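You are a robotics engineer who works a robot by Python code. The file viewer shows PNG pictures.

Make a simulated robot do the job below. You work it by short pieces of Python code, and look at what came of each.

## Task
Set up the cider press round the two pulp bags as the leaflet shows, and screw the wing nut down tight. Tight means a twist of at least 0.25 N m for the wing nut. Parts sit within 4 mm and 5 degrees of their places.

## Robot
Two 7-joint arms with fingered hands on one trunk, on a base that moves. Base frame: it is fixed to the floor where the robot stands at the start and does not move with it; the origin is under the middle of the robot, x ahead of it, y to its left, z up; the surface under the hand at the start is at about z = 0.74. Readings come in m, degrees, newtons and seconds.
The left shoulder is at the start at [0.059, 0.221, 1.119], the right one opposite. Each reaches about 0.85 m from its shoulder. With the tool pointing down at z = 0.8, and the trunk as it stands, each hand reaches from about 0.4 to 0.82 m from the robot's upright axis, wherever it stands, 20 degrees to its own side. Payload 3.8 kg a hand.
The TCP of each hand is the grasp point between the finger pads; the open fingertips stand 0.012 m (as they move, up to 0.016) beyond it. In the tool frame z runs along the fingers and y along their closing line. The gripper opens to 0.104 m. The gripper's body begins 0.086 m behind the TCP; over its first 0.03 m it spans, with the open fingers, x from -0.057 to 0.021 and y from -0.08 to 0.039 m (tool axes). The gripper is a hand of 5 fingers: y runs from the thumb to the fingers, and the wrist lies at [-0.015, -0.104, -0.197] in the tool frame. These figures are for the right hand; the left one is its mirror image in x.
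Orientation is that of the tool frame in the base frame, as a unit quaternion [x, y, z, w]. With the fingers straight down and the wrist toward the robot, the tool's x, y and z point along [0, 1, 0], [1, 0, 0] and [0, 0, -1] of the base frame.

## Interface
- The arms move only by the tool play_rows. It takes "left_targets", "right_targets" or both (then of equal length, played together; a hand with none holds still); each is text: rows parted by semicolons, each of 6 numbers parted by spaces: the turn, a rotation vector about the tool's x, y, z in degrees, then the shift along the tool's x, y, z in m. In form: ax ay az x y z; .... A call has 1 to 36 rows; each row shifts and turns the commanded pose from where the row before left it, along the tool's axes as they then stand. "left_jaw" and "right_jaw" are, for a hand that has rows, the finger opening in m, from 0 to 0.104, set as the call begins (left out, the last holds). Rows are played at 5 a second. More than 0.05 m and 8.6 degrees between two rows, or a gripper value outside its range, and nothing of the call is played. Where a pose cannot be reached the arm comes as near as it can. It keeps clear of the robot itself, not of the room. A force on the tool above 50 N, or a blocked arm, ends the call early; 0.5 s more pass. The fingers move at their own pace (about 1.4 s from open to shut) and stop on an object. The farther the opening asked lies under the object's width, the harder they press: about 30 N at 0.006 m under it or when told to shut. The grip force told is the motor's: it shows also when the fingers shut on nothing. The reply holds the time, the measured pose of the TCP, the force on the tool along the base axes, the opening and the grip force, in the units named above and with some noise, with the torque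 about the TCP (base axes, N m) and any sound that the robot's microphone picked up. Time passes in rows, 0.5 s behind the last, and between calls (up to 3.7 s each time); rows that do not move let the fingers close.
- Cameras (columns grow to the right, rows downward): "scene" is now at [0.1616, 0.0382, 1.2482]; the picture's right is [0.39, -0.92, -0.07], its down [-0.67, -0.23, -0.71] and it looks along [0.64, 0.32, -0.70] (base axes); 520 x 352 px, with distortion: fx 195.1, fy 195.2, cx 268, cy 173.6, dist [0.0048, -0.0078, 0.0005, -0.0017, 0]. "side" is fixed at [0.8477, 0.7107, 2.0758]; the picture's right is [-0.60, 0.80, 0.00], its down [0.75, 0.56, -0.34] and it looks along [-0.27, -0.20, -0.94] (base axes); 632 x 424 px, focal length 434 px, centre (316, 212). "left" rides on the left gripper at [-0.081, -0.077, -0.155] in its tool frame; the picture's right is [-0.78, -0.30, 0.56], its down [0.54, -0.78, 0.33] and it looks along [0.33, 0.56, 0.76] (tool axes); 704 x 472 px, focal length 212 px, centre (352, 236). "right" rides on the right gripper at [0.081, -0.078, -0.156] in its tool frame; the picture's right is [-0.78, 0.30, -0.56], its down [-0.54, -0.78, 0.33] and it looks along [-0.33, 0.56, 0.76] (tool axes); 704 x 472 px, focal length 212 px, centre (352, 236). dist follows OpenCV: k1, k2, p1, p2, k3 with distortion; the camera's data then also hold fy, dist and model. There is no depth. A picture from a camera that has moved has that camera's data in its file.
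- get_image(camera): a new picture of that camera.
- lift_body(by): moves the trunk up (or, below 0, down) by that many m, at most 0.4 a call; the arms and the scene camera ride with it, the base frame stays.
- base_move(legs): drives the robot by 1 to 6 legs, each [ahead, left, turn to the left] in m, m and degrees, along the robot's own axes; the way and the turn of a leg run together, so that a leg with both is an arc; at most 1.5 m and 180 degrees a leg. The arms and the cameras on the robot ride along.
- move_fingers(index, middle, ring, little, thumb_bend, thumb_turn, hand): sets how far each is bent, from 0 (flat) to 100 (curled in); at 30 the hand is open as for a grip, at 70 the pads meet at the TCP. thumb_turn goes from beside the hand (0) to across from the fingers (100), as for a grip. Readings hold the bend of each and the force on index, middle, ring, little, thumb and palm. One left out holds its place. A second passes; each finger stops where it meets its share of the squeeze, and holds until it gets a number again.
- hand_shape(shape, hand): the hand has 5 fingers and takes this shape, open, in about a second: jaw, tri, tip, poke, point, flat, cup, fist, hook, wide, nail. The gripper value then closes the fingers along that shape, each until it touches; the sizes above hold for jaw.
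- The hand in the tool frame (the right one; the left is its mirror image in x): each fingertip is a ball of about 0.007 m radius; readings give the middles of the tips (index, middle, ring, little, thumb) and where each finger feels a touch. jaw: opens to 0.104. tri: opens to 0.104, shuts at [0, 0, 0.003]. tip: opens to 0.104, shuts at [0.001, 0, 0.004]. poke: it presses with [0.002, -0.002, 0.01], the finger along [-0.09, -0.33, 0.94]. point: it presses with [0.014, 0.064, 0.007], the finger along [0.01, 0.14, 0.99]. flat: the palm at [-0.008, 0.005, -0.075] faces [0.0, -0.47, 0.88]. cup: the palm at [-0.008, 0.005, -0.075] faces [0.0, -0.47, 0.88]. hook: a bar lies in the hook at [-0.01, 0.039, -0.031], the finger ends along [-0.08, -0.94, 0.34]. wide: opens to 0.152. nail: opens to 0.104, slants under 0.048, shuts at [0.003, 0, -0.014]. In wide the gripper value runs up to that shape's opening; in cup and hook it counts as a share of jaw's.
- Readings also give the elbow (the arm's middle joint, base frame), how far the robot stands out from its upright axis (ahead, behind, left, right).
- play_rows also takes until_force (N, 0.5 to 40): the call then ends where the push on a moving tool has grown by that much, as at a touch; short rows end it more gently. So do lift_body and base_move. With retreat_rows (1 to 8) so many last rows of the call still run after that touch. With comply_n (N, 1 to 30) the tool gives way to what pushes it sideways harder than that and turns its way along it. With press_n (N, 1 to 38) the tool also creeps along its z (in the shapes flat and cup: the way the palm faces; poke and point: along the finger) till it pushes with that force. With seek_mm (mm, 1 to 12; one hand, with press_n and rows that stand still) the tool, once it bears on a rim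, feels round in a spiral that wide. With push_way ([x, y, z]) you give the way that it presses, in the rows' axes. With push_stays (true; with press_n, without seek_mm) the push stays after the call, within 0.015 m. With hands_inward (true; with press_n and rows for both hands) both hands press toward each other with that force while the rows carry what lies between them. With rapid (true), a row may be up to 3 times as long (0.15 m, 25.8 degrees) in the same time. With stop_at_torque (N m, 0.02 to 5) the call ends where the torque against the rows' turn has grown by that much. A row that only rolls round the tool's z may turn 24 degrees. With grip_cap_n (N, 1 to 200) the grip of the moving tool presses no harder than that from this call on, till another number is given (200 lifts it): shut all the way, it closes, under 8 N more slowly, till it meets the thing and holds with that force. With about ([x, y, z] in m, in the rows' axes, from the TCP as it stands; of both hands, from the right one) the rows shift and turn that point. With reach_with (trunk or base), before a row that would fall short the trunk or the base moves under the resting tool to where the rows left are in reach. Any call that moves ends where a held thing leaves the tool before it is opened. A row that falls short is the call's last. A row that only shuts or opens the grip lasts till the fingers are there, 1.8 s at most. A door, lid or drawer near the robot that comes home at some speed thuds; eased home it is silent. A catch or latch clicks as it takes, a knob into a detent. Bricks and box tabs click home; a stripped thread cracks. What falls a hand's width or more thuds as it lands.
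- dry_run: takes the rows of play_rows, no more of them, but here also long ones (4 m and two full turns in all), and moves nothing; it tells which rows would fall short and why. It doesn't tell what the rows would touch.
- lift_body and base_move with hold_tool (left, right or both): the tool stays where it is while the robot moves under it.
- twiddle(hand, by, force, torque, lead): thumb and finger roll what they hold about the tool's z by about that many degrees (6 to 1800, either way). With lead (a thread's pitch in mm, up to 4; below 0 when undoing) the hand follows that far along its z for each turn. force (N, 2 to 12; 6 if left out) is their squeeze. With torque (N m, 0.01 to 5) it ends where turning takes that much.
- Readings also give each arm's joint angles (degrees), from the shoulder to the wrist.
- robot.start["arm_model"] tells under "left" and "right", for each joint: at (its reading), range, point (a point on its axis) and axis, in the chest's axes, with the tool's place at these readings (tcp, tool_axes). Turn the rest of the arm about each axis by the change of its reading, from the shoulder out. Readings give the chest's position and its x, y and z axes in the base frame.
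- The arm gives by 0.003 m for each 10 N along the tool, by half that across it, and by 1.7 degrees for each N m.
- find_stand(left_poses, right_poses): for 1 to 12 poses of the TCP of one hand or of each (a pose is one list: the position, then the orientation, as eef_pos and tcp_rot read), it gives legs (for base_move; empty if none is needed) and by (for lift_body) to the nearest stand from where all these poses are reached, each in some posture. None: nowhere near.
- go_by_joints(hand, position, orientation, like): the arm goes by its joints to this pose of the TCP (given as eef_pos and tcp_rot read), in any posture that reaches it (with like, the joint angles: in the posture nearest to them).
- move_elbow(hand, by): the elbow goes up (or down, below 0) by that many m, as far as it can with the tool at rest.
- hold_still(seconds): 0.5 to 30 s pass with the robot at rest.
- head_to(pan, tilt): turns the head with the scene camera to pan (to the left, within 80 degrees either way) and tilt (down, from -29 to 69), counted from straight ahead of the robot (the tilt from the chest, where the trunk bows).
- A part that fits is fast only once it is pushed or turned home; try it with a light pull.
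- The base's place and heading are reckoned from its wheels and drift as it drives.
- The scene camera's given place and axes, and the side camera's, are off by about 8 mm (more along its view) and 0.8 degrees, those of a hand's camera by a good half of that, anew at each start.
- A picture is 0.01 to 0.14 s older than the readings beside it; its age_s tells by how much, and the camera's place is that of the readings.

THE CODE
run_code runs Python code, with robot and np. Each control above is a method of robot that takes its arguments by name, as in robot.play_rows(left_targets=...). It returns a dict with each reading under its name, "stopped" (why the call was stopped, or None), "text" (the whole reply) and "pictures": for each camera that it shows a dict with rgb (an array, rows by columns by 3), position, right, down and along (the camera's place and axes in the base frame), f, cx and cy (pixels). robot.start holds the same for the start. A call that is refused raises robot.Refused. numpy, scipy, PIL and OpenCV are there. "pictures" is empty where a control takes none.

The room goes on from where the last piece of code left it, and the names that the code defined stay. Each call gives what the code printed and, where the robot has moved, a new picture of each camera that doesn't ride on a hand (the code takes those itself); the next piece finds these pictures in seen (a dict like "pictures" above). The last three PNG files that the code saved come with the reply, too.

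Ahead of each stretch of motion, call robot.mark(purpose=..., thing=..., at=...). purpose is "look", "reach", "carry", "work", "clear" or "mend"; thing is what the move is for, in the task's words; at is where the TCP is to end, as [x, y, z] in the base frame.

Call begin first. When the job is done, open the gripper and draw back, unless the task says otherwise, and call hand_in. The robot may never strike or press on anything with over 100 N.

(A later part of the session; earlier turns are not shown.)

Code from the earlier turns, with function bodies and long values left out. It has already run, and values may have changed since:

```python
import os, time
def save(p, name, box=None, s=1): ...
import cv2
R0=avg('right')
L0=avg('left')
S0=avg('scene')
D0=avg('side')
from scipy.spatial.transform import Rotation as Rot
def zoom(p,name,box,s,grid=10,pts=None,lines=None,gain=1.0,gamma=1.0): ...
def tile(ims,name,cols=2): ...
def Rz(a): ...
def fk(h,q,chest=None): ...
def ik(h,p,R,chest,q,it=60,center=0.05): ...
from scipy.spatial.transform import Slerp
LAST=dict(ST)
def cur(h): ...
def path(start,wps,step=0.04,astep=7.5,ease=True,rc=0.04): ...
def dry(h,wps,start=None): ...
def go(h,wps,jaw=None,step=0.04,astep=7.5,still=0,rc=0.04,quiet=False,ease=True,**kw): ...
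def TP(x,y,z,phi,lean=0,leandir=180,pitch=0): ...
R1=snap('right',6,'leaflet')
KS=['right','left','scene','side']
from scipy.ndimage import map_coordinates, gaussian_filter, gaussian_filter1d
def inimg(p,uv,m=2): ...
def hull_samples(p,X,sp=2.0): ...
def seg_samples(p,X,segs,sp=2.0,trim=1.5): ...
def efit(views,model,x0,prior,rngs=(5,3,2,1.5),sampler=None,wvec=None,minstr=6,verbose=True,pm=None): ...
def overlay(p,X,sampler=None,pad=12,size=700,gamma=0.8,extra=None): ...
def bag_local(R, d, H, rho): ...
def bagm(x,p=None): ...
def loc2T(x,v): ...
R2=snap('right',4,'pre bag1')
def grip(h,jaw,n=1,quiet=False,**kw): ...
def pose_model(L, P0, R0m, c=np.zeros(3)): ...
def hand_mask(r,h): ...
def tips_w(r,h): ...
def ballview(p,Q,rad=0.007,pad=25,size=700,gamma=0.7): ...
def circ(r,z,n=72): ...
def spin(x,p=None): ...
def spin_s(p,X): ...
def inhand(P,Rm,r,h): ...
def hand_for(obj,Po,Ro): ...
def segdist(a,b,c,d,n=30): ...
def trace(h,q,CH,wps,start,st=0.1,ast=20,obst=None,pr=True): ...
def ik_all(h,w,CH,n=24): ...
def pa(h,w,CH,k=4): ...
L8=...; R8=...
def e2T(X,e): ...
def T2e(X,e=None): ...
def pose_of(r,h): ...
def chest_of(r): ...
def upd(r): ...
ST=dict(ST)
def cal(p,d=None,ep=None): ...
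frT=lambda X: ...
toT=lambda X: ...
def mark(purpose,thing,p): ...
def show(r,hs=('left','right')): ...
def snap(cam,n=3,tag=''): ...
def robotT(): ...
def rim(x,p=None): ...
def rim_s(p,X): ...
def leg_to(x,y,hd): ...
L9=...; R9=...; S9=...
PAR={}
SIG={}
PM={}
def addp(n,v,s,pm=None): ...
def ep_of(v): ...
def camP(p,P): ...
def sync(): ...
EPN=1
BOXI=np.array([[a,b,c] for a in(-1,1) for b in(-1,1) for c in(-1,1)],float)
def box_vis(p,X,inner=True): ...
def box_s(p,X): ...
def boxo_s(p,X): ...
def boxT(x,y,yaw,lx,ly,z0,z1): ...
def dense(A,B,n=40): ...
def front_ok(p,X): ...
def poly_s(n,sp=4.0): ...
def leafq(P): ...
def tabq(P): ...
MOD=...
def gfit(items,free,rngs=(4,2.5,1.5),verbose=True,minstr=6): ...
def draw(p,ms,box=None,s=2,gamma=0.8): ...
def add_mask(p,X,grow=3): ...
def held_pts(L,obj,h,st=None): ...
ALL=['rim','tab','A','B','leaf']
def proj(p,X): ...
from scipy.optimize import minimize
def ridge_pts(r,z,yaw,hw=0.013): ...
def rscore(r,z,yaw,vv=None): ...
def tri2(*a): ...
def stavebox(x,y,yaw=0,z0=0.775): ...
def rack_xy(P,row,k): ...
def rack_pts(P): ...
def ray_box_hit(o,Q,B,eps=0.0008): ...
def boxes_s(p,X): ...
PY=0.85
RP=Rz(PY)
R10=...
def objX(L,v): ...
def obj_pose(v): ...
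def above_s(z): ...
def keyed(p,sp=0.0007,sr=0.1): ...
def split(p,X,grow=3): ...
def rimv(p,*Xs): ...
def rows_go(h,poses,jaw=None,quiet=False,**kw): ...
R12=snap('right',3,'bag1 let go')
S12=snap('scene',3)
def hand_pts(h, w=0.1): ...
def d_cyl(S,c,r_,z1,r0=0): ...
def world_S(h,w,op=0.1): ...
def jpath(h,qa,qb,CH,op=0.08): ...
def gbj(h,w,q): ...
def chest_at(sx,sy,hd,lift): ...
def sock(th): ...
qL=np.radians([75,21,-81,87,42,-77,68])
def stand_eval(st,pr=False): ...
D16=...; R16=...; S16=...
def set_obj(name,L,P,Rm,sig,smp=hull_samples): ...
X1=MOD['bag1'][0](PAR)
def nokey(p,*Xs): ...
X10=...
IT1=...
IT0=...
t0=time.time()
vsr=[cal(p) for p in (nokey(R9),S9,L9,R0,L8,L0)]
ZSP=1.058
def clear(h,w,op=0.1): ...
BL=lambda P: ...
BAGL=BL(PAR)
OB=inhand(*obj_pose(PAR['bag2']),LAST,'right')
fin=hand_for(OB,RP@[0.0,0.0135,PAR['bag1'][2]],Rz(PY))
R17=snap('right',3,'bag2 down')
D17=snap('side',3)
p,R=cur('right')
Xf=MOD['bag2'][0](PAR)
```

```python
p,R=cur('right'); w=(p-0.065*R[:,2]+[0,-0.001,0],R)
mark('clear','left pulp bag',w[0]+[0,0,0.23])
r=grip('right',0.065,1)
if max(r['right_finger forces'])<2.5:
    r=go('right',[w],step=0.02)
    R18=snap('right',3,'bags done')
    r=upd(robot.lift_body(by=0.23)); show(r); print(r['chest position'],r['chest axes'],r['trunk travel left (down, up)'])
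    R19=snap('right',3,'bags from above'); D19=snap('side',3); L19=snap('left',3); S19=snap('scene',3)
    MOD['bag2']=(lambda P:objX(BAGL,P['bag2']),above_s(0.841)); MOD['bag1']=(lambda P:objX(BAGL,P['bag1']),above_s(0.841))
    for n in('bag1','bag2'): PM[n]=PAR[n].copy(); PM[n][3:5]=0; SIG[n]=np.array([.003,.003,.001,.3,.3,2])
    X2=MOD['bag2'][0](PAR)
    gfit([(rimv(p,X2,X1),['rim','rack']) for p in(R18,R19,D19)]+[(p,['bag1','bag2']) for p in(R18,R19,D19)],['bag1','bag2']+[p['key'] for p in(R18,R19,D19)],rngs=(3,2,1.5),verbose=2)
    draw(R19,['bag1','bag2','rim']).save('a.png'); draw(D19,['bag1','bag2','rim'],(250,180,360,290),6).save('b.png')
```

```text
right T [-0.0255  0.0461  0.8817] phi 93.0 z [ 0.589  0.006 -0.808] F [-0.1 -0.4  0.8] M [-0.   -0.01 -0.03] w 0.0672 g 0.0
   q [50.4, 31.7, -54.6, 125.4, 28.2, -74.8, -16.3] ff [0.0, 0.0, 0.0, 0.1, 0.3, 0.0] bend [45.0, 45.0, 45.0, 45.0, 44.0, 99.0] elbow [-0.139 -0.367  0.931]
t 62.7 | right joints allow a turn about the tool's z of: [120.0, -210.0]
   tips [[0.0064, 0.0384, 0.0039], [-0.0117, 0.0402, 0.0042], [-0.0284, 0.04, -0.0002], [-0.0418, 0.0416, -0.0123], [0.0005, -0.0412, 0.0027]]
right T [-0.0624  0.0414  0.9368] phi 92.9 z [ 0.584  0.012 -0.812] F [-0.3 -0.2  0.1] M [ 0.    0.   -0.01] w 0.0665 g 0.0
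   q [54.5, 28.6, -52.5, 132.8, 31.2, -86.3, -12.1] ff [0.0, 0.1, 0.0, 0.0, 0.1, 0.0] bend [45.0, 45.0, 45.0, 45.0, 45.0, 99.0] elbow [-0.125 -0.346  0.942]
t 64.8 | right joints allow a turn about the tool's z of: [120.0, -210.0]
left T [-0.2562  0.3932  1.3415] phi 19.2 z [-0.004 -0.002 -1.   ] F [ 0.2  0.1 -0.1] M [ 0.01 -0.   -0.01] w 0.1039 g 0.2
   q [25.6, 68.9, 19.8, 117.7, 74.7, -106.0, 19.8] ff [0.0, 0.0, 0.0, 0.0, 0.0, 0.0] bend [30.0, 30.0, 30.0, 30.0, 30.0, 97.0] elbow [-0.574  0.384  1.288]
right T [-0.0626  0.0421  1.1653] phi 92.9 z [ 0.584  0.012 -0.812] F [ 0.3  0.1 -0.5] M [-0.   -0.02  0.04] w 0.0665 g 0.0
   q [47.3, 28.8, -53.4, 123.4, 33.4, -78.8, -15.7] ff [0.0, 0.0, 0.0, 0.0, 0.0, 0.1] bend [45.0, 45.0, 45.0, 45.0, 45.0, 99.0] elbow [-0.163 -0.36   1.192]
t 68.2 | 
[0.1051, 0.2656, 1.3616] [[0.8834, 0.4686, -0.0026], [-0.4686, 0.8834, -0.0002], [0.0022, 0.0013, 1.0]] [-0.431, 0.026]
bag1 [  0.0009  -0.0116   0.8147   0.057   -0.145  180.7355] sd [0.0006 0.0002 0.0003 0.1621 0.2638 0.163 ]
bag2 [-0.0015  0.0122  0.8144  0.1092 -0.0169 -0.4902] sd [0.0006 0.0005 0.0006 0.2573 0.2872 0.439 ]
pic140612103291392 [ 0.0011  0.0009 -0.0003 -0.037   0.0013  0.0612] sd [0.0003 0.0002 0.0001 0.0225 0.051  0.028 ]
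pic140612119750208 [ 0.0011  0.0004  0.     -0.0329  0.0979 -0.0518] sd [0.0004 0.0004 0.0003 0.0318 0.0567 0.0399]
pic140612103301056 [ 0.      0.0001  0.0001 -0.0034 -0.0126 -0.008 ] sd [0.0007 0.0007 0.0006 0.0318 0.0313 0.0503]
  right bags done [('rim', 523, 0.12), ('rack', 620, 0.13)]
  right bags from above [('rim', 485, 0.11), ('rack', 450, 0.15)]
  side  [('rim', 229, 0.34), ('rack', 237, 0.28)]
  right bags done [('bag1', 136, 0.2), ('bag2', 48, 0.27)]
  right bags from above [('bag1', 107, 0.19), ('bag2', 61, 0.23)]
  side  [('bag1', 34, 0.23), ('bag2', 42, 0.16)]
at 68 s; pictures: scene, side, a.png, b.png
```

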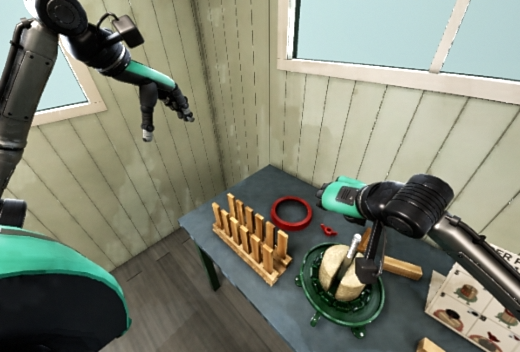

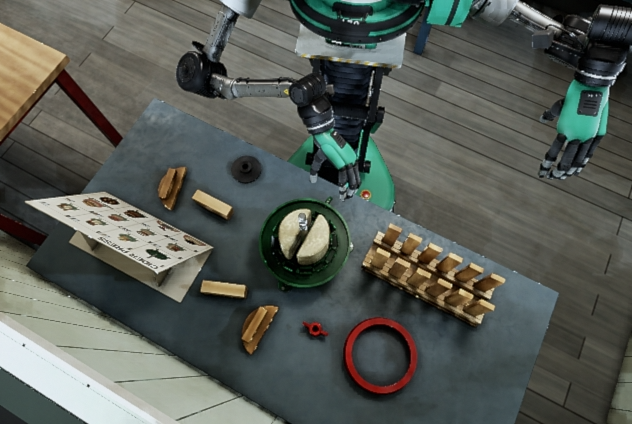

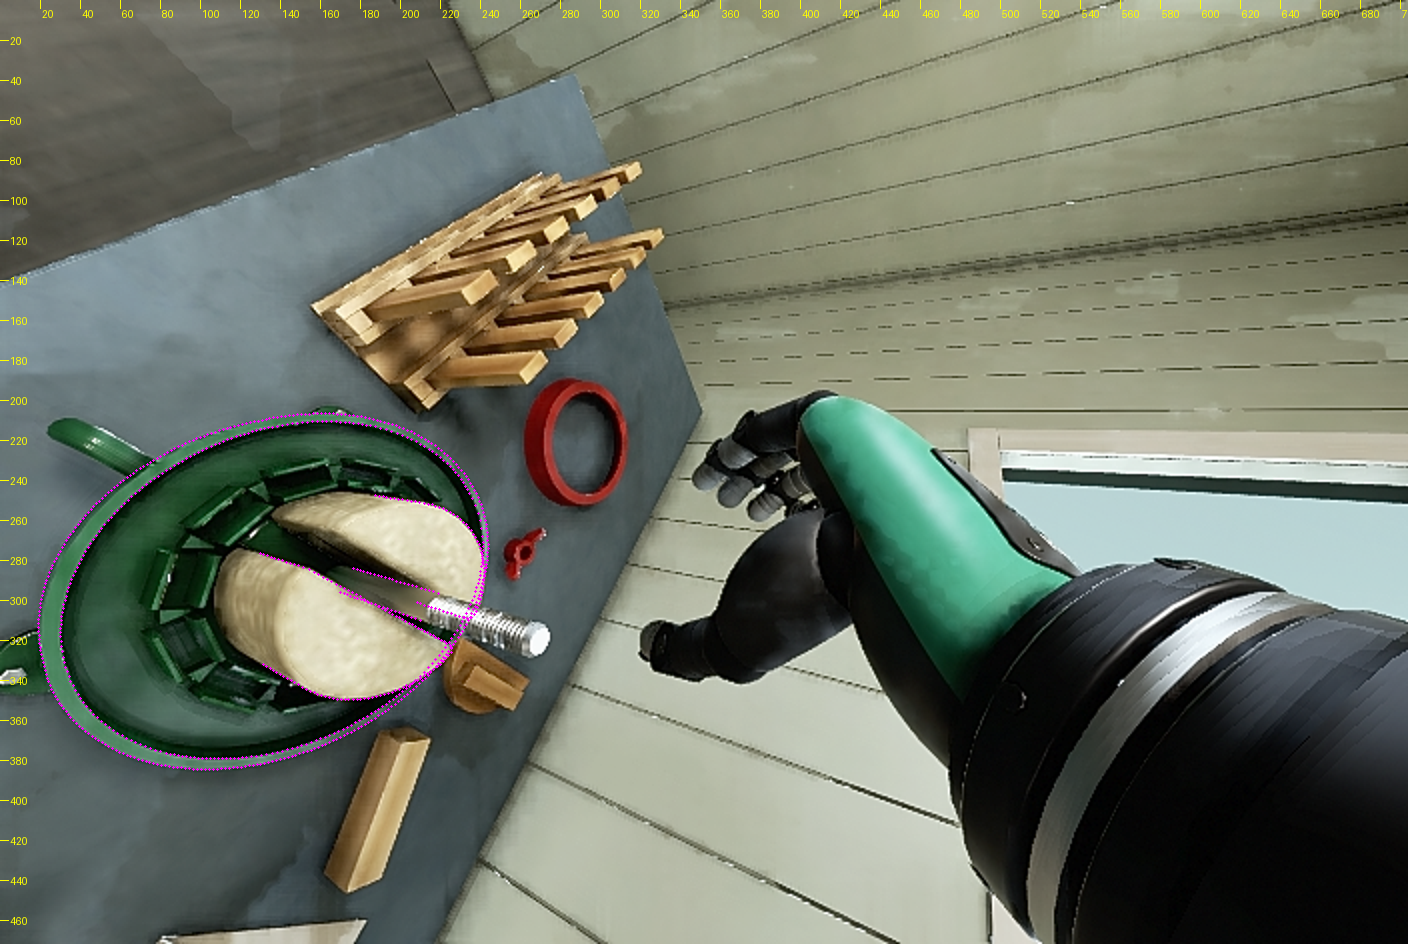

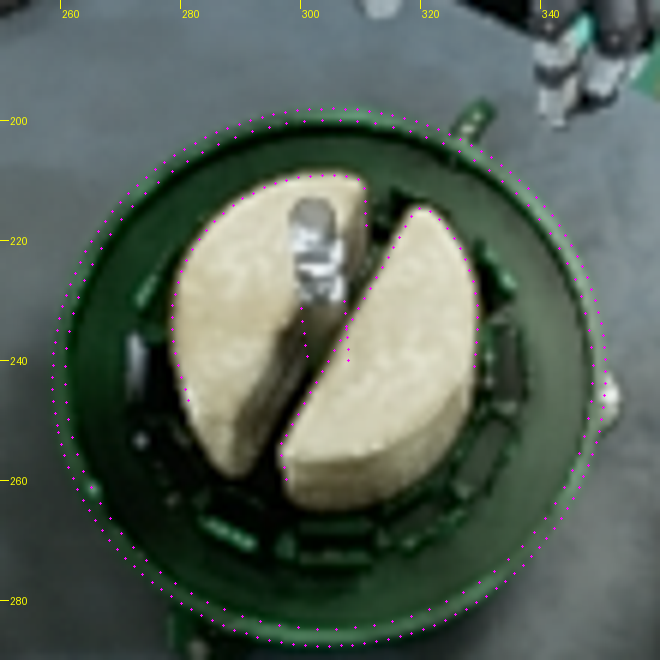

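```python
def new_epoch():
    global EPN
    v=PAR['ep%d'%EPN].copy(); EPN+=1; addp('ep%d'%EPN,v,[.01,.01,1.5]); sync()
def drive(x,y,hd,**kw):
    leg=leg_to(x,y,hd); r=robot.base_move(legs=[leg],**kw); new_epoch(); upd(r); show(r); print('robot',robotT()); return r
mark('reach','staves',[-0.05,0.22,0.905])
r=drive(-0.53,-0.04,-3)
park=TP(0.02,-0.34,1.01,80)
p,R=cur('right'); wps=[(np.array([-0.06,-0.2,1.14]),Slerp([0,1],Rot.from_matrix([R,park[1]]))(0.45).as_matrix()),park]
print(trace('right',np.radians(LAST['right_joint angles']),chest_of(LAST),wps,(p,R),pr=False),min(clear('right',w) for w in path((p,R),wps)))
t=dry('right',wps); print(t)
if t.startswith('every') and not r['stopped']:
    mark('clear','right hand out of the staves\' way',park[0])
    r=go('right',wps,rc=0.08)
    R20=snap('right',3,'stand2'); L20=snap('left',3,'stand2'); S20=snap('scene',3,'stand2'); D20=snap('side',3)
    X2=MOD['bag2'][0](PAR)
    gfit([(nokey(p,X1,X2),['rim','tab','rack','A','B']) for p in(R20,L20,S20)]+[(nokey(p),['bag1','bag2']) for p in(R20,)],['ep2'],rngs=(7,4,2.5,1.5),verbose=2)
    draw(R20,['bag1','bag2','rim','tab','rack','A','B']).save('a.png'); draw(L20,['rim','tab','rack']).save('b.png')
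```

```text
left T [-0.1333  0.336   1.3413] phi -2.6 z [-0.004  0.002 -1.   ] F [ 0.7  0.1 -0.7] M [ 0.04  0.05 -0.01] w 0.1039 g 0.0
   q [25.9, 69.2, 19.7, 117.6, 74.9, -106.0, 19.8] ff [0.0, 0.1, 0.0, 0.0, 0.0, 0.0] bend [30.0, 30.0, 30.0, 30.0, 30.0, 97.0] elbow [-0.43   0.447  1.289]
right T [-0.0849 -0.0626  1.1666] phi 71.1 z [ 0.547 -0.203 -0.812] F [-0.1 -0.6  0.4] M [-0.01 -0.04  0.  ] w 0.0665 g 0.0
   q [47.4, 28.8, -53.4, 123.4, 33.5, -78.9, -15.7] ff [0.1, 0.1, 0.0, 0.1, 0.1, 0.0] bend [45.0, 45.0, 45.0, 45.0, 45.0, 99.0] elbow [-0.328 -0.397  1.191]
t 69.9 | 
robot [-0.5305 -0.045  -2.7361]
(array([ 1.0154,  0.5968, -0.8535,  0.8072,  1.6322, -1.4078, -1.4567]), np.float64(0.0), 25, np.float64(0.394)) 0.1065794474007663
every row is in reach
right T [ 0.019  -0.3381  1.0094] phi 80.1 z [ 0.002  0.002 -1.   ] F [ 0.2 -0.7  0.4] M [-0.01 -0.01  0.01] w 0.0665 g 0.1
   q [55.4, 31.5, -39.6, 45.7, 85.7, -83.7, -83.8] ff [0.0, 0.1, 0.0, 0.0, 0.0, 0.1] bend [45.0, 45.0, 45.0, 45.0, 45.0, 99.0] elbow [-0.312 -0.415  1.233]
t 72.4 | right joints allow a turn about the tool's z of: [200.0, -10.0]
ep2 [-0.001   0.0017  0.1826] sd [0.0001 0.0001 0.014 ]
  right stand2 [('rim', 201, 0.25), ('tab', 139, 0.25), ('rack', 218, 0.36), ('A', 138, 0.09), ('B', 7, 0.28)]
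  left stand2 [('rim', 283, 0.2), ('tab', 93, 0.22), ('rack', 207, 0.16), ('A', 122, 0.23), ('B', 76, 0.15)]
  scene stand2 [('rim', 159, 0.35), ('tab', 83, 0.28), ('rack', 263, 0.23), ('A', 70, 0.19), ('B', 42, 0.15)]
  right stand2 [('bag1', 67, 0.57), ('bag2', 64, 0.5)]
at 72 s; pictures: scene, side, a.png, b.png
```

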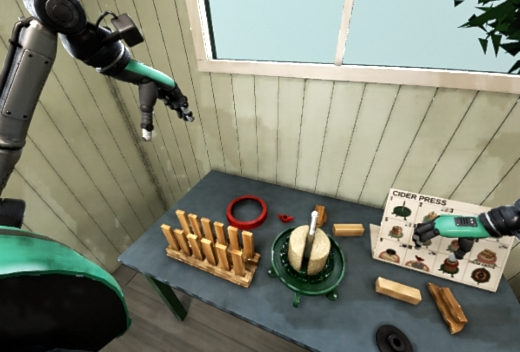

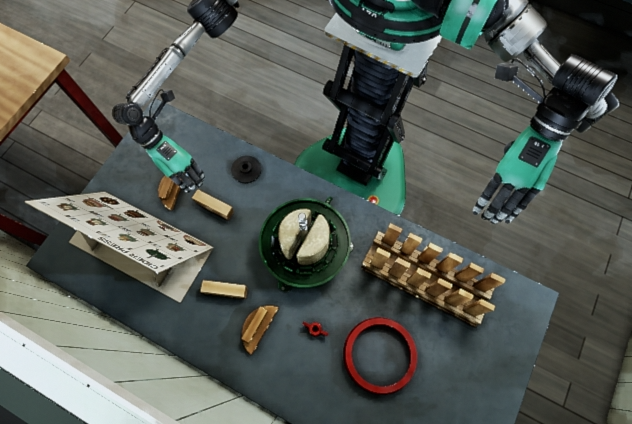

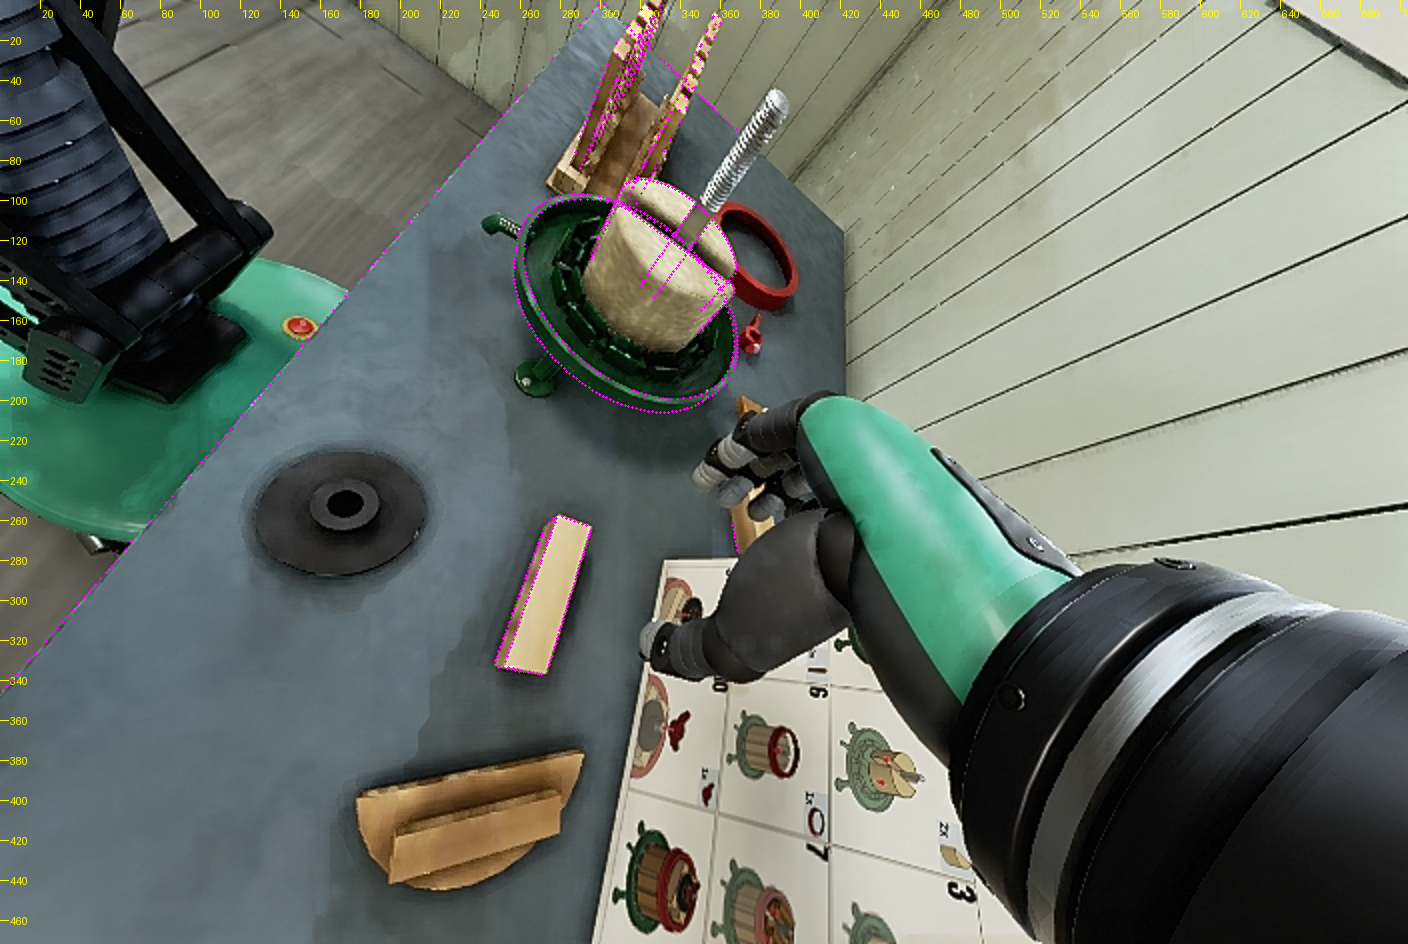

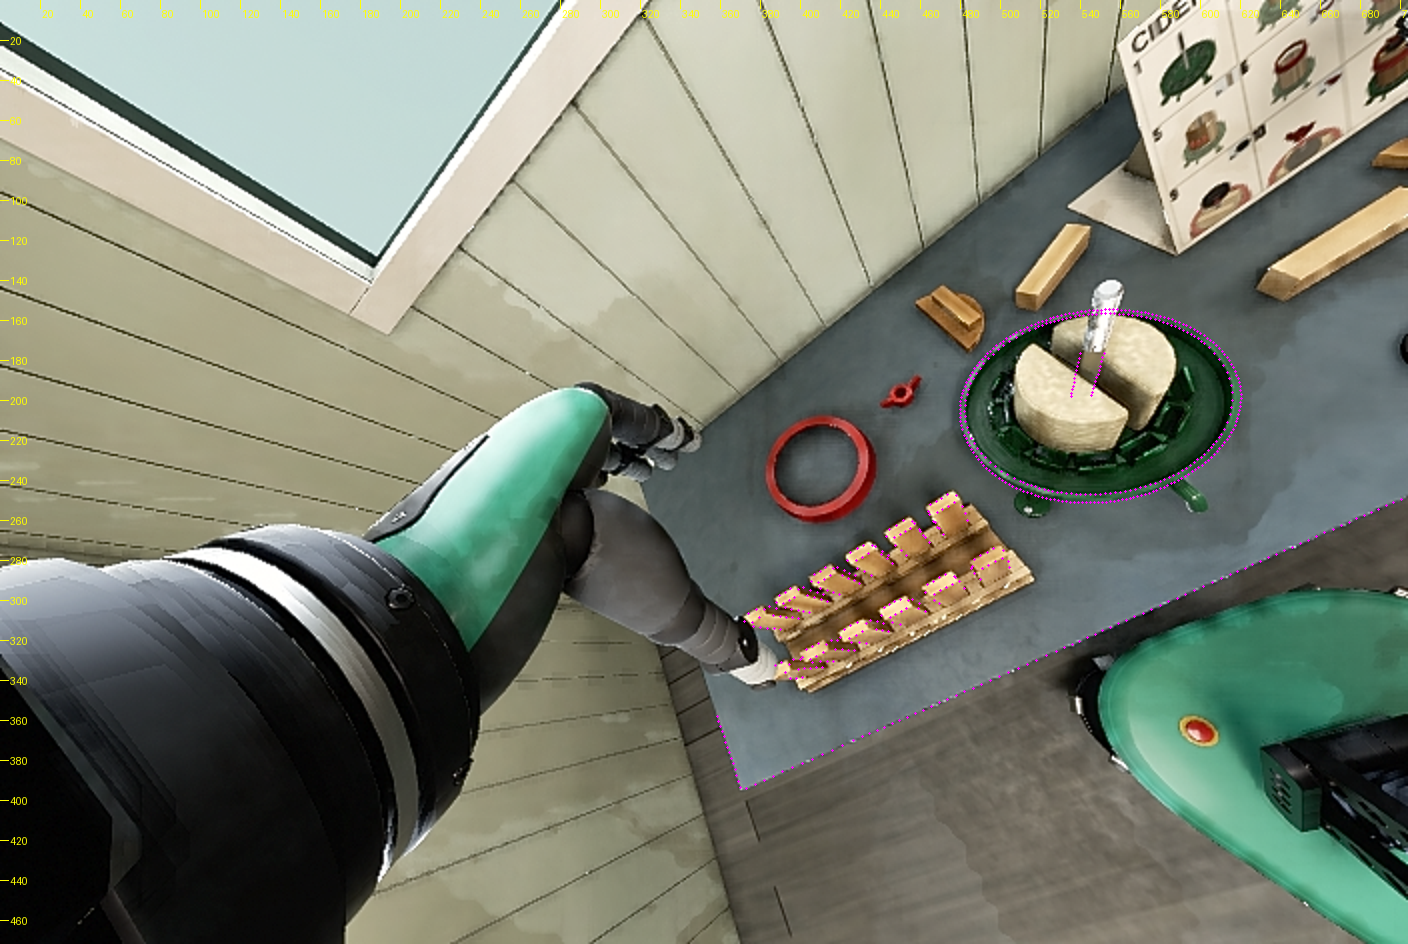

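```python
CH=chest_of(LAST); q=np.radians(LAST['left_joint angles'])
sx=rack_xy(PAR,1,0); e=TP(sx[0],sx[1],1.0,0)
qe=ik('left',*e,CH,qL); print(np.degrees(qe[0]).round(),qe[1:],jpath('left',q,qe[0],CH))
for s in np.linspace(0,1,6): print(fk('left',q*(1-s)+qe[0]*s,CH)[0])
mark('reach','stave 1',[sx[0],sx[1],0.905])
r=upd(robot.hand_shape(shape='tri',hand='left')); show(r,('left',)); print(r['left_fingertips'])
r=gbj('left',e,qe[0])
L21=snap('left',3,'pre stave1'); draw(L21,['rim','tab','rack']).save('a.png')
```

```text
[ 50.  71. -73. 112.  38. -52.  60.] (np.float64(2.408097270413616e-16), np.float64(31.791763572212236)) [0.033 0.988 0.188 0.314]
[-0.1335  0.3351  1.3426]
[-0.0804  0.3068  1.2894]
[-0.043   0.2801  1.2255]
[-0.0239  0.256   1.1538]
[-0.0256  0.2355  1.0774]
[-0.0502  0.22    1.    ]
left T [-0.1314  0.3361  1.3423] phi -2.9 z [-0.004 -0.001 -1.   ] F [ 0.7  0.4 -0.5] M [-0.01 -0.01 -0.02] w 0.1021 g 0.0
   q [25.9, 69.2, 19.7, 117.6, 74.9, -106.0, 19.8] ff [0.0, 0.0, 0.0, 0.0, 0.1, 0.0] bend [31.0, 30.0, 93.0, 92.0, 30.0, 97.0] elbow [-0.428  0.447  1.29 ]
t 73.3 | 
[[-0.0078, 0.0582, 0.0031], [0.0092, 0.0589, 0.0044], [0.0249, -0.007, -0.0509], [0.036, -0.0084, -0.0546], [-0.0006, -0.0596, 0.0021]]
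left T [-0.0504  0.2201  1.0003] phi 0.3 z [ 0.002  0.004 -1.   ] F [-0.4  0.2  0.1] M [ 0.01 -0.01  0.01] w 0.1021 g 0.0
   q [44.8, 70.6, -67.2, 112.5, 36.7, -53.2, 58.8] ff [0.0, 0.1, 0.0, 0.1, 0.0, 0.0] bend [31.0, 30.0, 95.0, 96.0, 30.0, 97.0] elbow [-0.4    0.436  1.281]
t 76.9 |
at 77 s; pictures: scene, side, a.png
```

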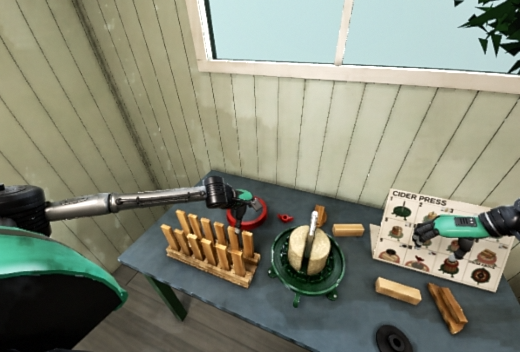

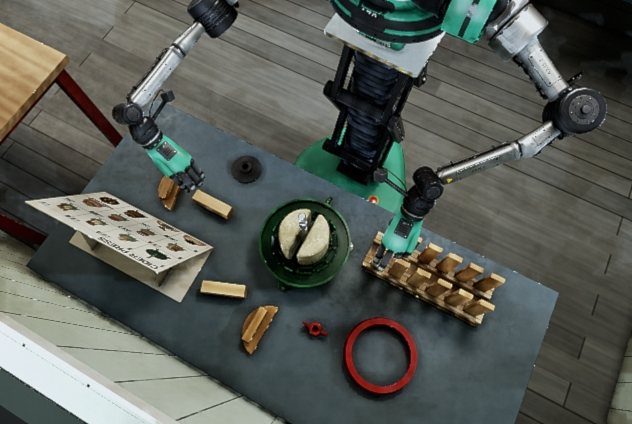

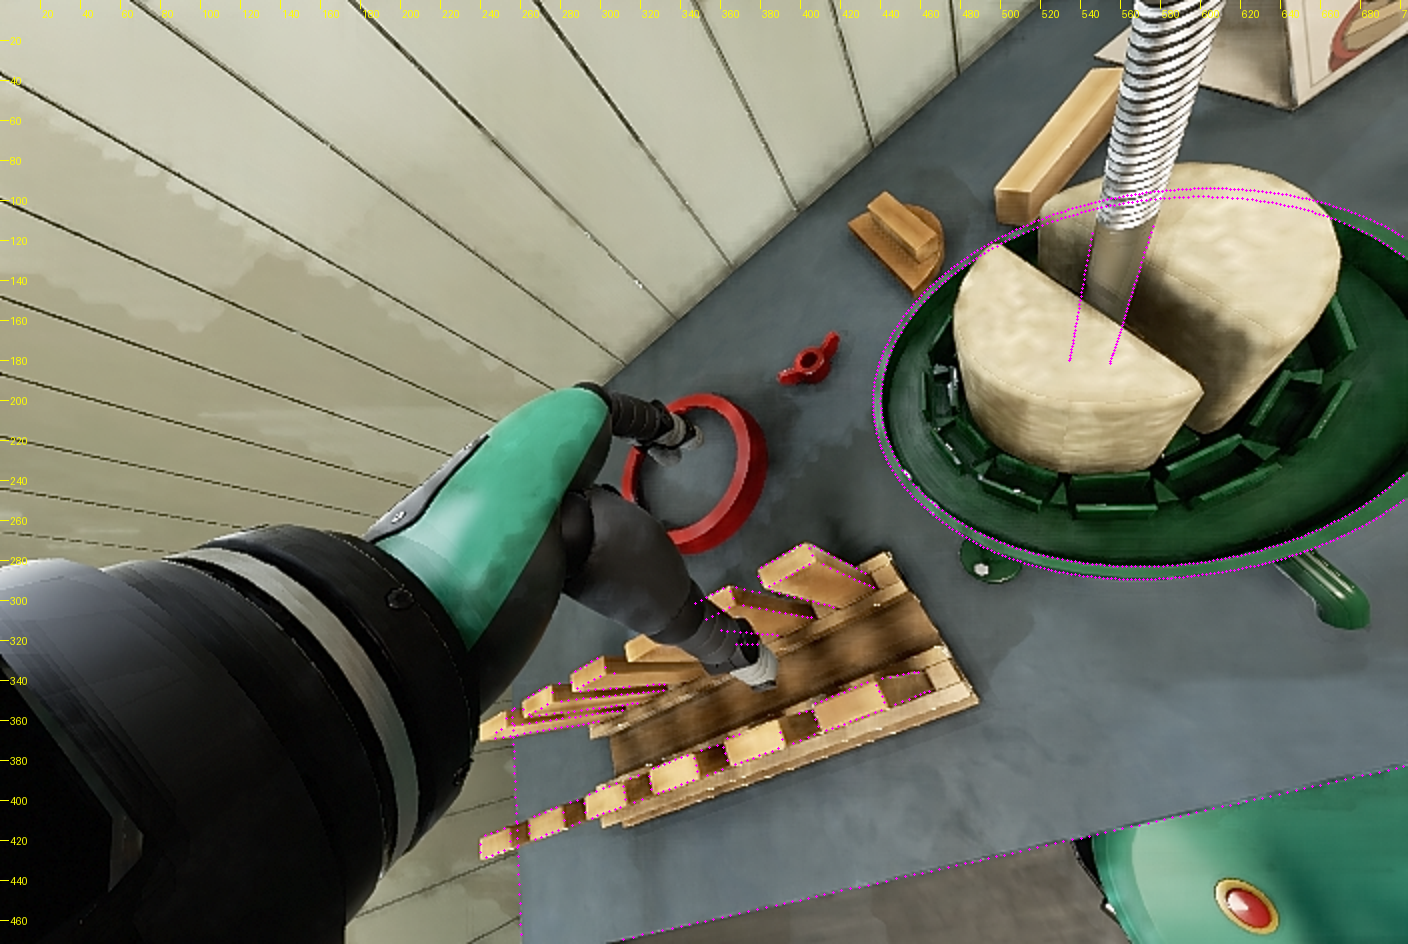

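```python
def tool_cam(h):
    p0={'right':R0,'left':L0}[h]; c=cal(p0); P,R=pose_of(ST,h)
    return dict(position=R.T@(c['position']-P),right=R.T@c['right'],down=R.T@c['down'],along=R.T@c['along'],f=211.9,cx=352.,cy=236.)
def hand_mask(r,h):
    m=np.zeros((472,704),np.uint8); c=tool_cam(h); t=np.array(r[h+'_fingertips'])
    if h=='right': cv2.fillPoly(m,[np.int32([(398,195),(440,195),(500,240),(540,280),(704,305),(704,472),(490,472),(470,390),(422,315),(385,345),(355,320),(358,285),(395,253)])],1); bs=[(405,215),(420,240),(385,310)]; sg=-1
    else: cv2.fillPoly(m,[np.int32([(308,195),(290,188),(262,192),(200,240),(170,262),(120,258),(0,278),(0,472),(215,472),(242,370),(245,345),(282,300),(325,325),(348,300),(335,270),(308,243)])],1); bs=[(298,207),(290,235),(325,300)]; sg=1
    for k in range(5):
        a=proj(c,t[k]); b=np.array(bs[0] if k==0 else (bs[1] if k<4 else bs[2]))
        cv2.line(m,tuple(a.astype(int)),tuple(b),1,22 if k<4 else 32)
        if k<4 and t[k][2]>-0.03:
            mid=proj(c,np.array([t[k][0],0.026+0.45*t[k][1],-0.032])); cv2.line(m,tuple(a.astype(int)),tuple(mid.astype(int)),1,22); cv2.line(m,tuple(mid.astype(int)),tuple(b),1,26)
        if k==4:
            mid=proj(c,np.array([0,-0.026+0.36*t[k][1],-0.04])); cv2.line(m,tuple(a.astype(int)),tuple(mid.astype(int)),1,34)
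    return m
for p in (L0,L8,L9,L19,L20,L21): p['mask']=hand_mask(p['state'],'left')
v=L21['rgb'].copy(); v[L21['mask']>0]//=2; save(v,'a.png',None,1.5)
IT2=[(nokey(p,X1,X2),['rim','tab','rack','A','B','leaf']) for p in(R20,L20,S20)]+[(nokey(L21,X1,X2),['rim','tab','rack']),(nokey(R19,X1,X2),['rim','tab','rack','B']),(nokey(R18,X1,X2),['rim','tab','rack'])]
t0=time.time()
gfit(IT0+IT1+IT2,['rim','tab','blk','A','B','leaf','rack','stv','ep0','ep1','ep2']+['cam_'+k for k in KS],rngs=(2,1.5),verbose=2); print(time.time()-t0)
```

```text
rim [0.1369 0.8275 0.134  0.8021 0.1307] sd [0.0001 0.0001 0.0001 0.0003 0.0001]
tab [-0.2392 -0.7496  0.7486  0.7397] sd [0.0001 0.0003 0.0005 0.0002]
blk [0.0338 0.1294 0.0426] sd [0.0001 0.0002 0.0002]
A [ 0.0161 -0.3288 -0.0125] sd [0.0001 0.0001 0.1016]
B [ 0.2321 -0.1519 21.2292] sd [0.0002 0.0002 0.2356]
leaf [ 0.1339 -0.2587  0.7441  0.2851  1.0045 -0.6798  1.1047] sd [0.0002 0.0001 0.0003 0.0003 0.0002 0.0003 0.0438]
rack [-0.13   -0.0501  0.2199  0.0599 -0.001 ] sd [0.0001 0.0001 0.0001 0.0001 0.0241]
stv [0.0131 0.0376 0.9173] sd [0.0001 0.0001 0.0001]
ep0 [-0.0002  0.001   0.1608] sd [0.0002 0.0002 0.0205]
ep1 [-0.0004  0.0044  0.4392] sd [0.0001 0.0001 0.0195]
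ep2 [-0.0007  0.002   0.1427] sd [0.0001 0.0002 0.0214]
cam_right [ 0.0028 -0.0012 -0.0018  0.1191  0.1301 -0.1731] sd [0.0001 0.0001 0.0001 0.0138 0.0137 0.0138]
cam_left [-0.0013  0.0037 -0.012  -0.1711 -0.1533  0.3188] sd [0.0002 0.0002 0.0002 0.0206 0.0175 0.0164]
cam_scene [-0.0005 -0.0027 -0.0039 -0.2684 -0.4768  0.027 ] sd [0.0002 0.0002 0.0002 0.0208 0.0202 0.017 ]
cam_side [-0.0012 -0.0006  0.0039  0.0317 -0.341  -0.0695] sd [0.0018 0.0019 0.0008 0.0849 0.0724 0.0335]
  right  [('rim', 506, 0.14), ('tab', 82, 0.21), ('A', 78, 0.18), ('B', 85, 0.11), ('leaf', 110, 0.27)]
  left  [('rim', 236, 0.16), ('tab', 152, 0.28), ('A', 107, 0.15), ('B', 68, 0.13), ('leaf', 123, 0.13), ('rack', 281, 0.17)]
  scene  [('rim', 208, 0.41), ('tab', 159, 0.3), ('A', 56, 0.29), ('B', 46, 0.29), ('leaf', 123, 0.2), ('rack', 292, 0.19)]
  side  [('rim', 243, 0.3), ('tab', 163, 0.17), ('A', 63, 0.18), ('B', 73, 0.34), ('leaf', 119, 0.34), ('rack', 244, 0.3)]
  right leaflet [('leaf', 277, 0.09), ('A', 24, 0.31)]
  right pre bag1 [('leaf', 164, 0.07), ('tab', 57, 0.14)]
  right bag1 lowered [('rim', 253, 0.32), ('tab', 115, 0.49), ('A', 75, 0.39), ('B', 55, 0.45), ('leaf', 82, 0.47)]
  left  [('rim', 210, 0.19), ('tab', 125, 0.13), ('A', 129, 0.21), ('B', 79, 0.35), ('leaf', 106, 0.17)]
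  right after drive [('rim', 346, 0.32), ('tab', 119, 0.33), ('A', 248, 0.09), ('B', 84, 0.51), ('leaf', 81, 0.47), ('rack', 369, 0.25)]
  scene  [('rim', 482, 0.14), ('tab', 102, 0.54), ('B', 77, 0.25), ('rack', 474, 0.2)]
  left  [('tab', 80, 0.44), ('rim', 246, 0.16), ('rack', 601, 0.23)]
  right bag1 over pocket [('rim', 411, 1.11), ('tab', 141, 0.69), ('rack', 528, 0.77)]
  right bag1 let go [('rim', 541, 0.53), ('tab', 141, 0.83), ('rack', 583, 0.38)]
  right bag2 over pocket [('rim', 516, 0.47), ('tab', 113, 0.85), ('rack', 663, 0.39)]
  scene  [('rim', 397, 0.15), ('tab', 105, 0.4), ('rack', 471, 0.18)]
  scene  [('tab', 92, 0.27), ('rack', 334, 0.2)]
  right stand2 [('rim', 200, 0.39), ('tab', 138, 0.28), ('rack', 214, 0.44), ('A', 138, 0.11), ('B', 7, 0.68), ('leaf', 62, 0.55)]
  left stand2 [('rim', 288, 0.18), ('tab', 100, 0.23), ('rack', 195, 0.16), ('A', 123, 0.12), ('B', 77, 0.13), ('leaf', 87, 0.16)]
  scene stand2 [('rim', 158, 0.27), ('tab', 84, 0.19), ('rack', 262, 0.23), ('A', 70, 0.22), ('B', 42, 0.21), ('leaf', 115, 0.11)]
  left pre stave1 [('rim', 427, 0.15), ('tab', 121, 0.22), ('rack', 372, 0.25)]
  right bags from above [('rim', 489, 0.3), ('tab', 104, 0.46), ('rack', 447, 0.2), ('B', 144, 0.29)]
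  right bags done [('rim', 521, 0.6), ('tab', 117, 0.47), ('rack', 617, 0.44)]
37.773693799972534
at 77 s; pictures: a.png
```

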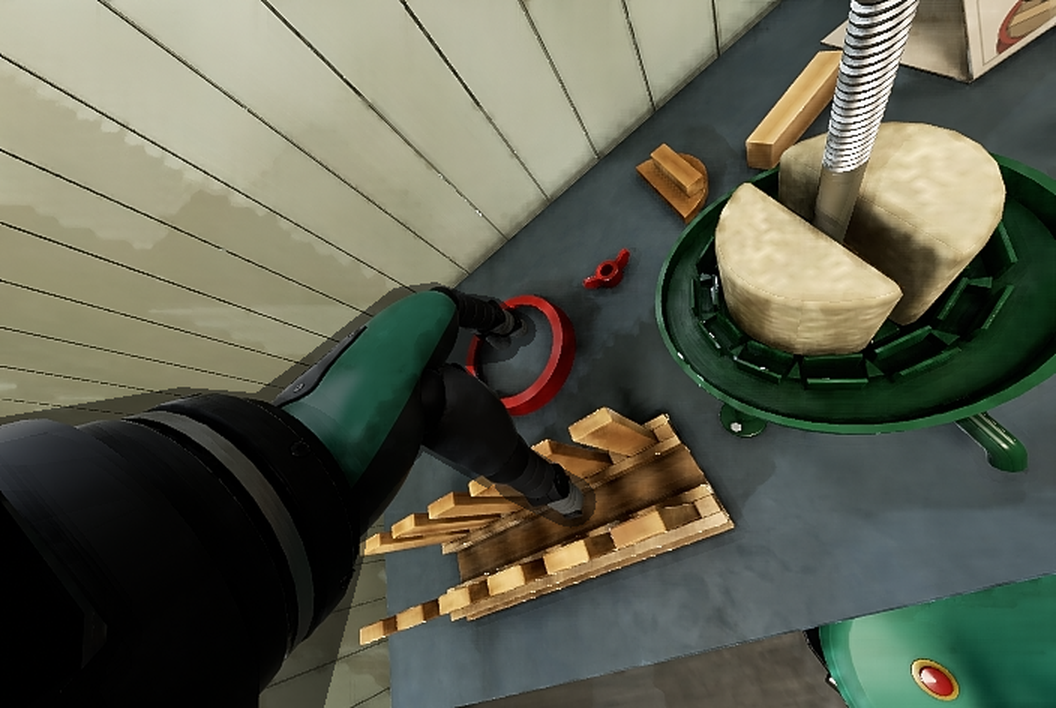

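```python
ZF=0.8113; ZW=0.8337; ZSP=1.0566; ZST=PAR['stv'][2]; SL=0.17; RS=0.0882; PY=0.8; RP=Rz(PY)
def stave_local(L=None): return boxT(0,0,0,PAR['stv'][0],PAR['stv'][1],-(L or SL),0)   # origin: middle of the top face, x = thickness
sx=rack_xy(PAR,1,0); g=TP(sx[0],sx[1]-0.0007,ZST-0.012,0)
r=go('left',[g],jaw=0.036,step=0.022)
L22=snap('left',2,'at stave1')
r=grip('left',0.0,1,grip_cap_n=15)
L23=snap('left',2,'stave1 gripped')
OB=inhand(np.array([sx[0],sx[1],ZST]),np.eye(3),LAST,'left'); print(OB)
mark('carry','stave 1',list(sock(-60)[:2])+[0.969])
p,R=cur('left'); r=go('left',[(p+[0,0,0.11],R)],step=0.03,still=1)
L24=snap('left',3,'stave1 lifted'); R24=snap('right',3); S24=snap('scene',3)
Xs=held_pts(stave_local(),OB,'left')
tile([overlay(cal(p),Xs,box_s,pad=25) for p in (L24,R24,S24)]+[zoom(L23,None,(320,210,470,360),4.6)],'a.png')
```

```text
left T [-0.0502  0.2173  0.904 ] phi -0.3 z [-0.003 -0.005 -1.   ] F [ 0.2  0.2 -0.6] M [-0.01 -0.03  0.04] w 0.035 g 0.0
   q [39.1, 62.8, -72.1, 100.3, 26.1, -43.5, 63.8] ff [0.1, 0.0, 0.0, 0.0, 0.0, 0.1] bend [56.0, 57.0, 95.0, 96.0, 57.0, 100.0] elbow [-0.39   0.415  1.246]
t 78.6 | left joints allow a turn about the tool's z of: [20.0, -170.0]
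left T [-0.0496  0.2176  0.9053] phi -0.3 z [-0.    -0.006 -1.   ] F [-0.4 -0.3 -0.1] M [-0.01 -0.02  0.04] w 0.0106 g 15.2
   q [39.0, 62.8, -72.1, 100.2, 25.9, -43.4, 63.9] ff [7.2, 6.2, 0.1, 0.0, 13.4, 0.0] bend [66.0, 67.0, 99.0, 100.0, 66.0, 100.0] elbow [-0.389  0.417  1.243]
t 80.5 | left joints allow a turn about the tool's z of: [20.0, -170.0]
   tips [[-0.0077, 0.0112, 0.0039], [0.0103, 0.0122, 0.0033], [0.0252, -0.0071, -0.0612], [0.0361, -0.0078, -0.067], [-0.0001, -0.0121, 0.0027]]
(array([ 0.0022, -0.0005, -0.012 ]), array([[ 0.0052,  1.    , -0.0056],
       [ 1.    , -0.0052, -0.0004],
       [-0.0005, -0.0056, -1.    ]]))
left T [-0.0491  0.2174  1.0141] phi -0.3 z [-0.    -0.003 -1.   ] F [ 0.1 -0.8 -1.4] M [0.   0.03 0.01] w 0.0106 g 15.4
   q [45.9, 71.5, -66.3, 113.7, 39.3, -54.0, 57.2] ff [7.1, 6.3, 0.0, 0.0, 13.4, 0.1] bend [66.0, 67.0, 100.0, 100.0, 66.0, 100.0] elbow [-0.402  0.439  1.287]
t 81.9 | left joints allow a turn about the tool's z of: [200.0, -130.0]
at 82 s; pictures: scene, side, a.png
```

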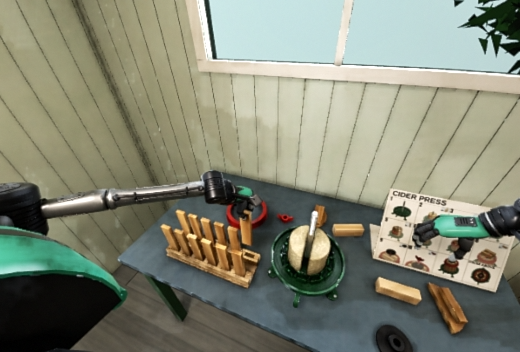

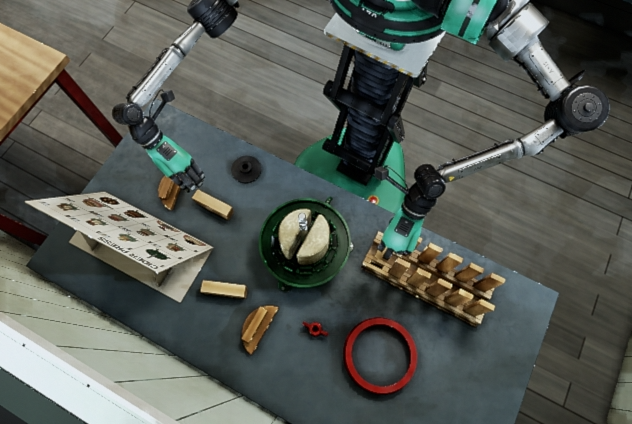

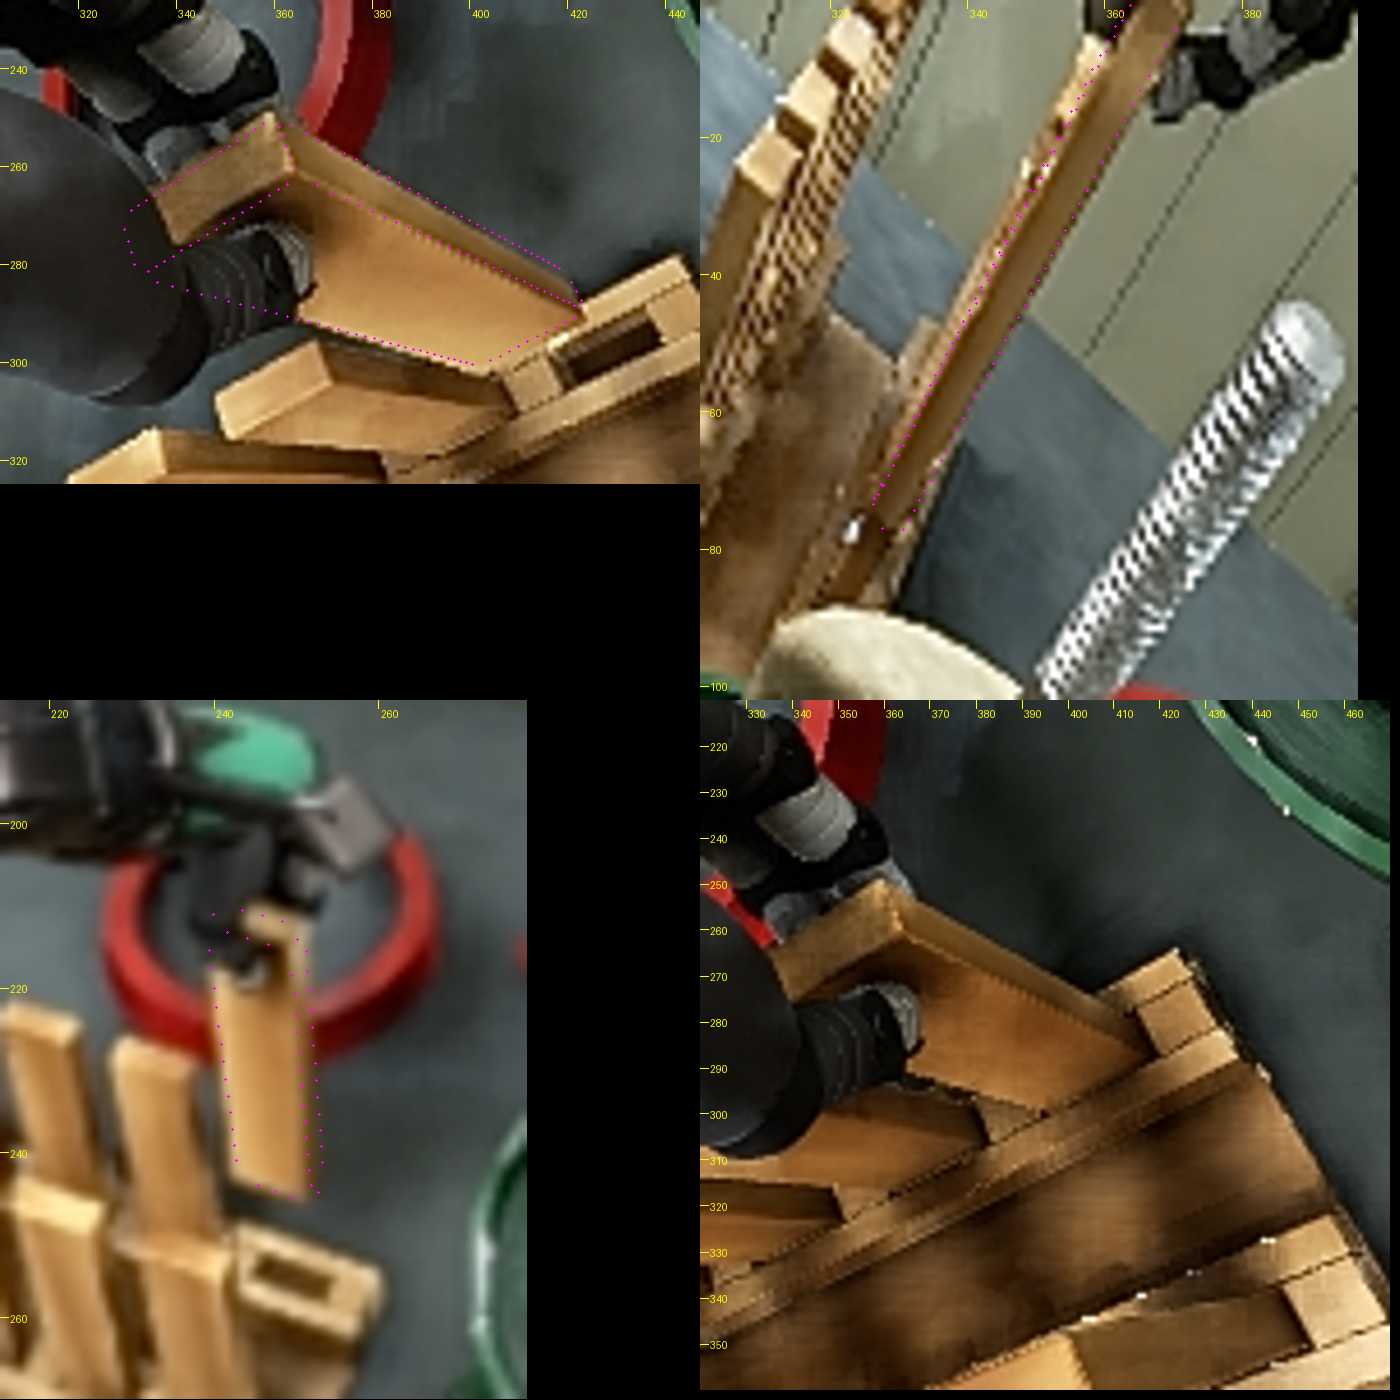

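```python
addp('sl',[0.17],[0.004])
def set_stave(P,Rm,sig=(.0015,.0015,.0015,1.5,1.5,2),name='st'):
    set_obj(name,None,P,Rm,list(sig)); MOD[name]=(lambda P_:objX(stave_local(P_['sl'][0]),P_[name]),box_s)
p,R=cur('left'); set_stave(p+R@OB[0],R@OB[1])
def mask_world_hand(p,h,op=0.013,st=None):
    q=dict(p); c=cal(p); m=np.zeros(p['rgb'].shape[:2],np.uint8) if p.get('mask') is None else p['mask'].copy()
    S=world_S(h,pose_of(st or p['state'],h),op); uv=proj(c,S[:,:3]); d=(S[:,:3]-c['position'])@c['along']
    for u,dd,s in zip(uv,d,S):
        if dd>0.05 and np.abs(u).max()<3000: cv2.circle(m,(int(u[0]),int(u[1])),int(s[3]*c['f']/dd+1.5),1,-1)
    q['mask']=m; return q
gfit([(L24,['st']),(mask_world_hand(R24,'left'),['st']),(mask_world_hand(S24,'left'),['st'])],['st','sl'],rngs=(4,2.5,1.5,1.2),verbose=2)
OBa=inhand(*obj_pose(PAR['st']),LAST,'left'); print(OBa)
Xs=MOD['st'][0](PAR); tile([overlay(cal(p),Xs,box_s,pad=25) for p in (L24,R24,S24)],'a.png')
PAR['st']=PM['st'].copy(); gfit([(L24,['st'])],['st'],rngs=(4,2.5,1.5,1.2),verbose=2)
print(MOD['st'][0](PAR)[BOXI[:,2]<0].mean(0),Xs[BOXI[:,2]<0].mean(0))
```

```text
st [-0.0474  0.2204  1.0259  1.0053  0.7507  0.064 ] sd [0.0005 0.0005 0.0014 0.3106 0.2835 0.6135]
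sl [0.171] sd [0.0026]
  left stave1 lifted [('st', 88, 0.18)]
  right  [('st', 117, 0.27)]
  scene  [('st', 43, 0.37)]
(array([ 0.0029,  0.0017, -0.0118]), array([[ 0.0065,  0.9998, -0.0203],
       [ 0.9999, -0.0062,  0.013 ],
       [ 0.0128, -0.0204, -0.9997]]))
st [-0.049   0.2195  1.0258  0.6673  0.9623  0.0641] sd [0.0011 0.0008 0.0015 0.3565 0.4408 0.7833]
  left stave1 lifted [('st', 90, 0.13)]
[-0.0519  0.2215  0.8548] [-0.0497  0.2234  0.8549]
at 82 s; pictures: a.png
```

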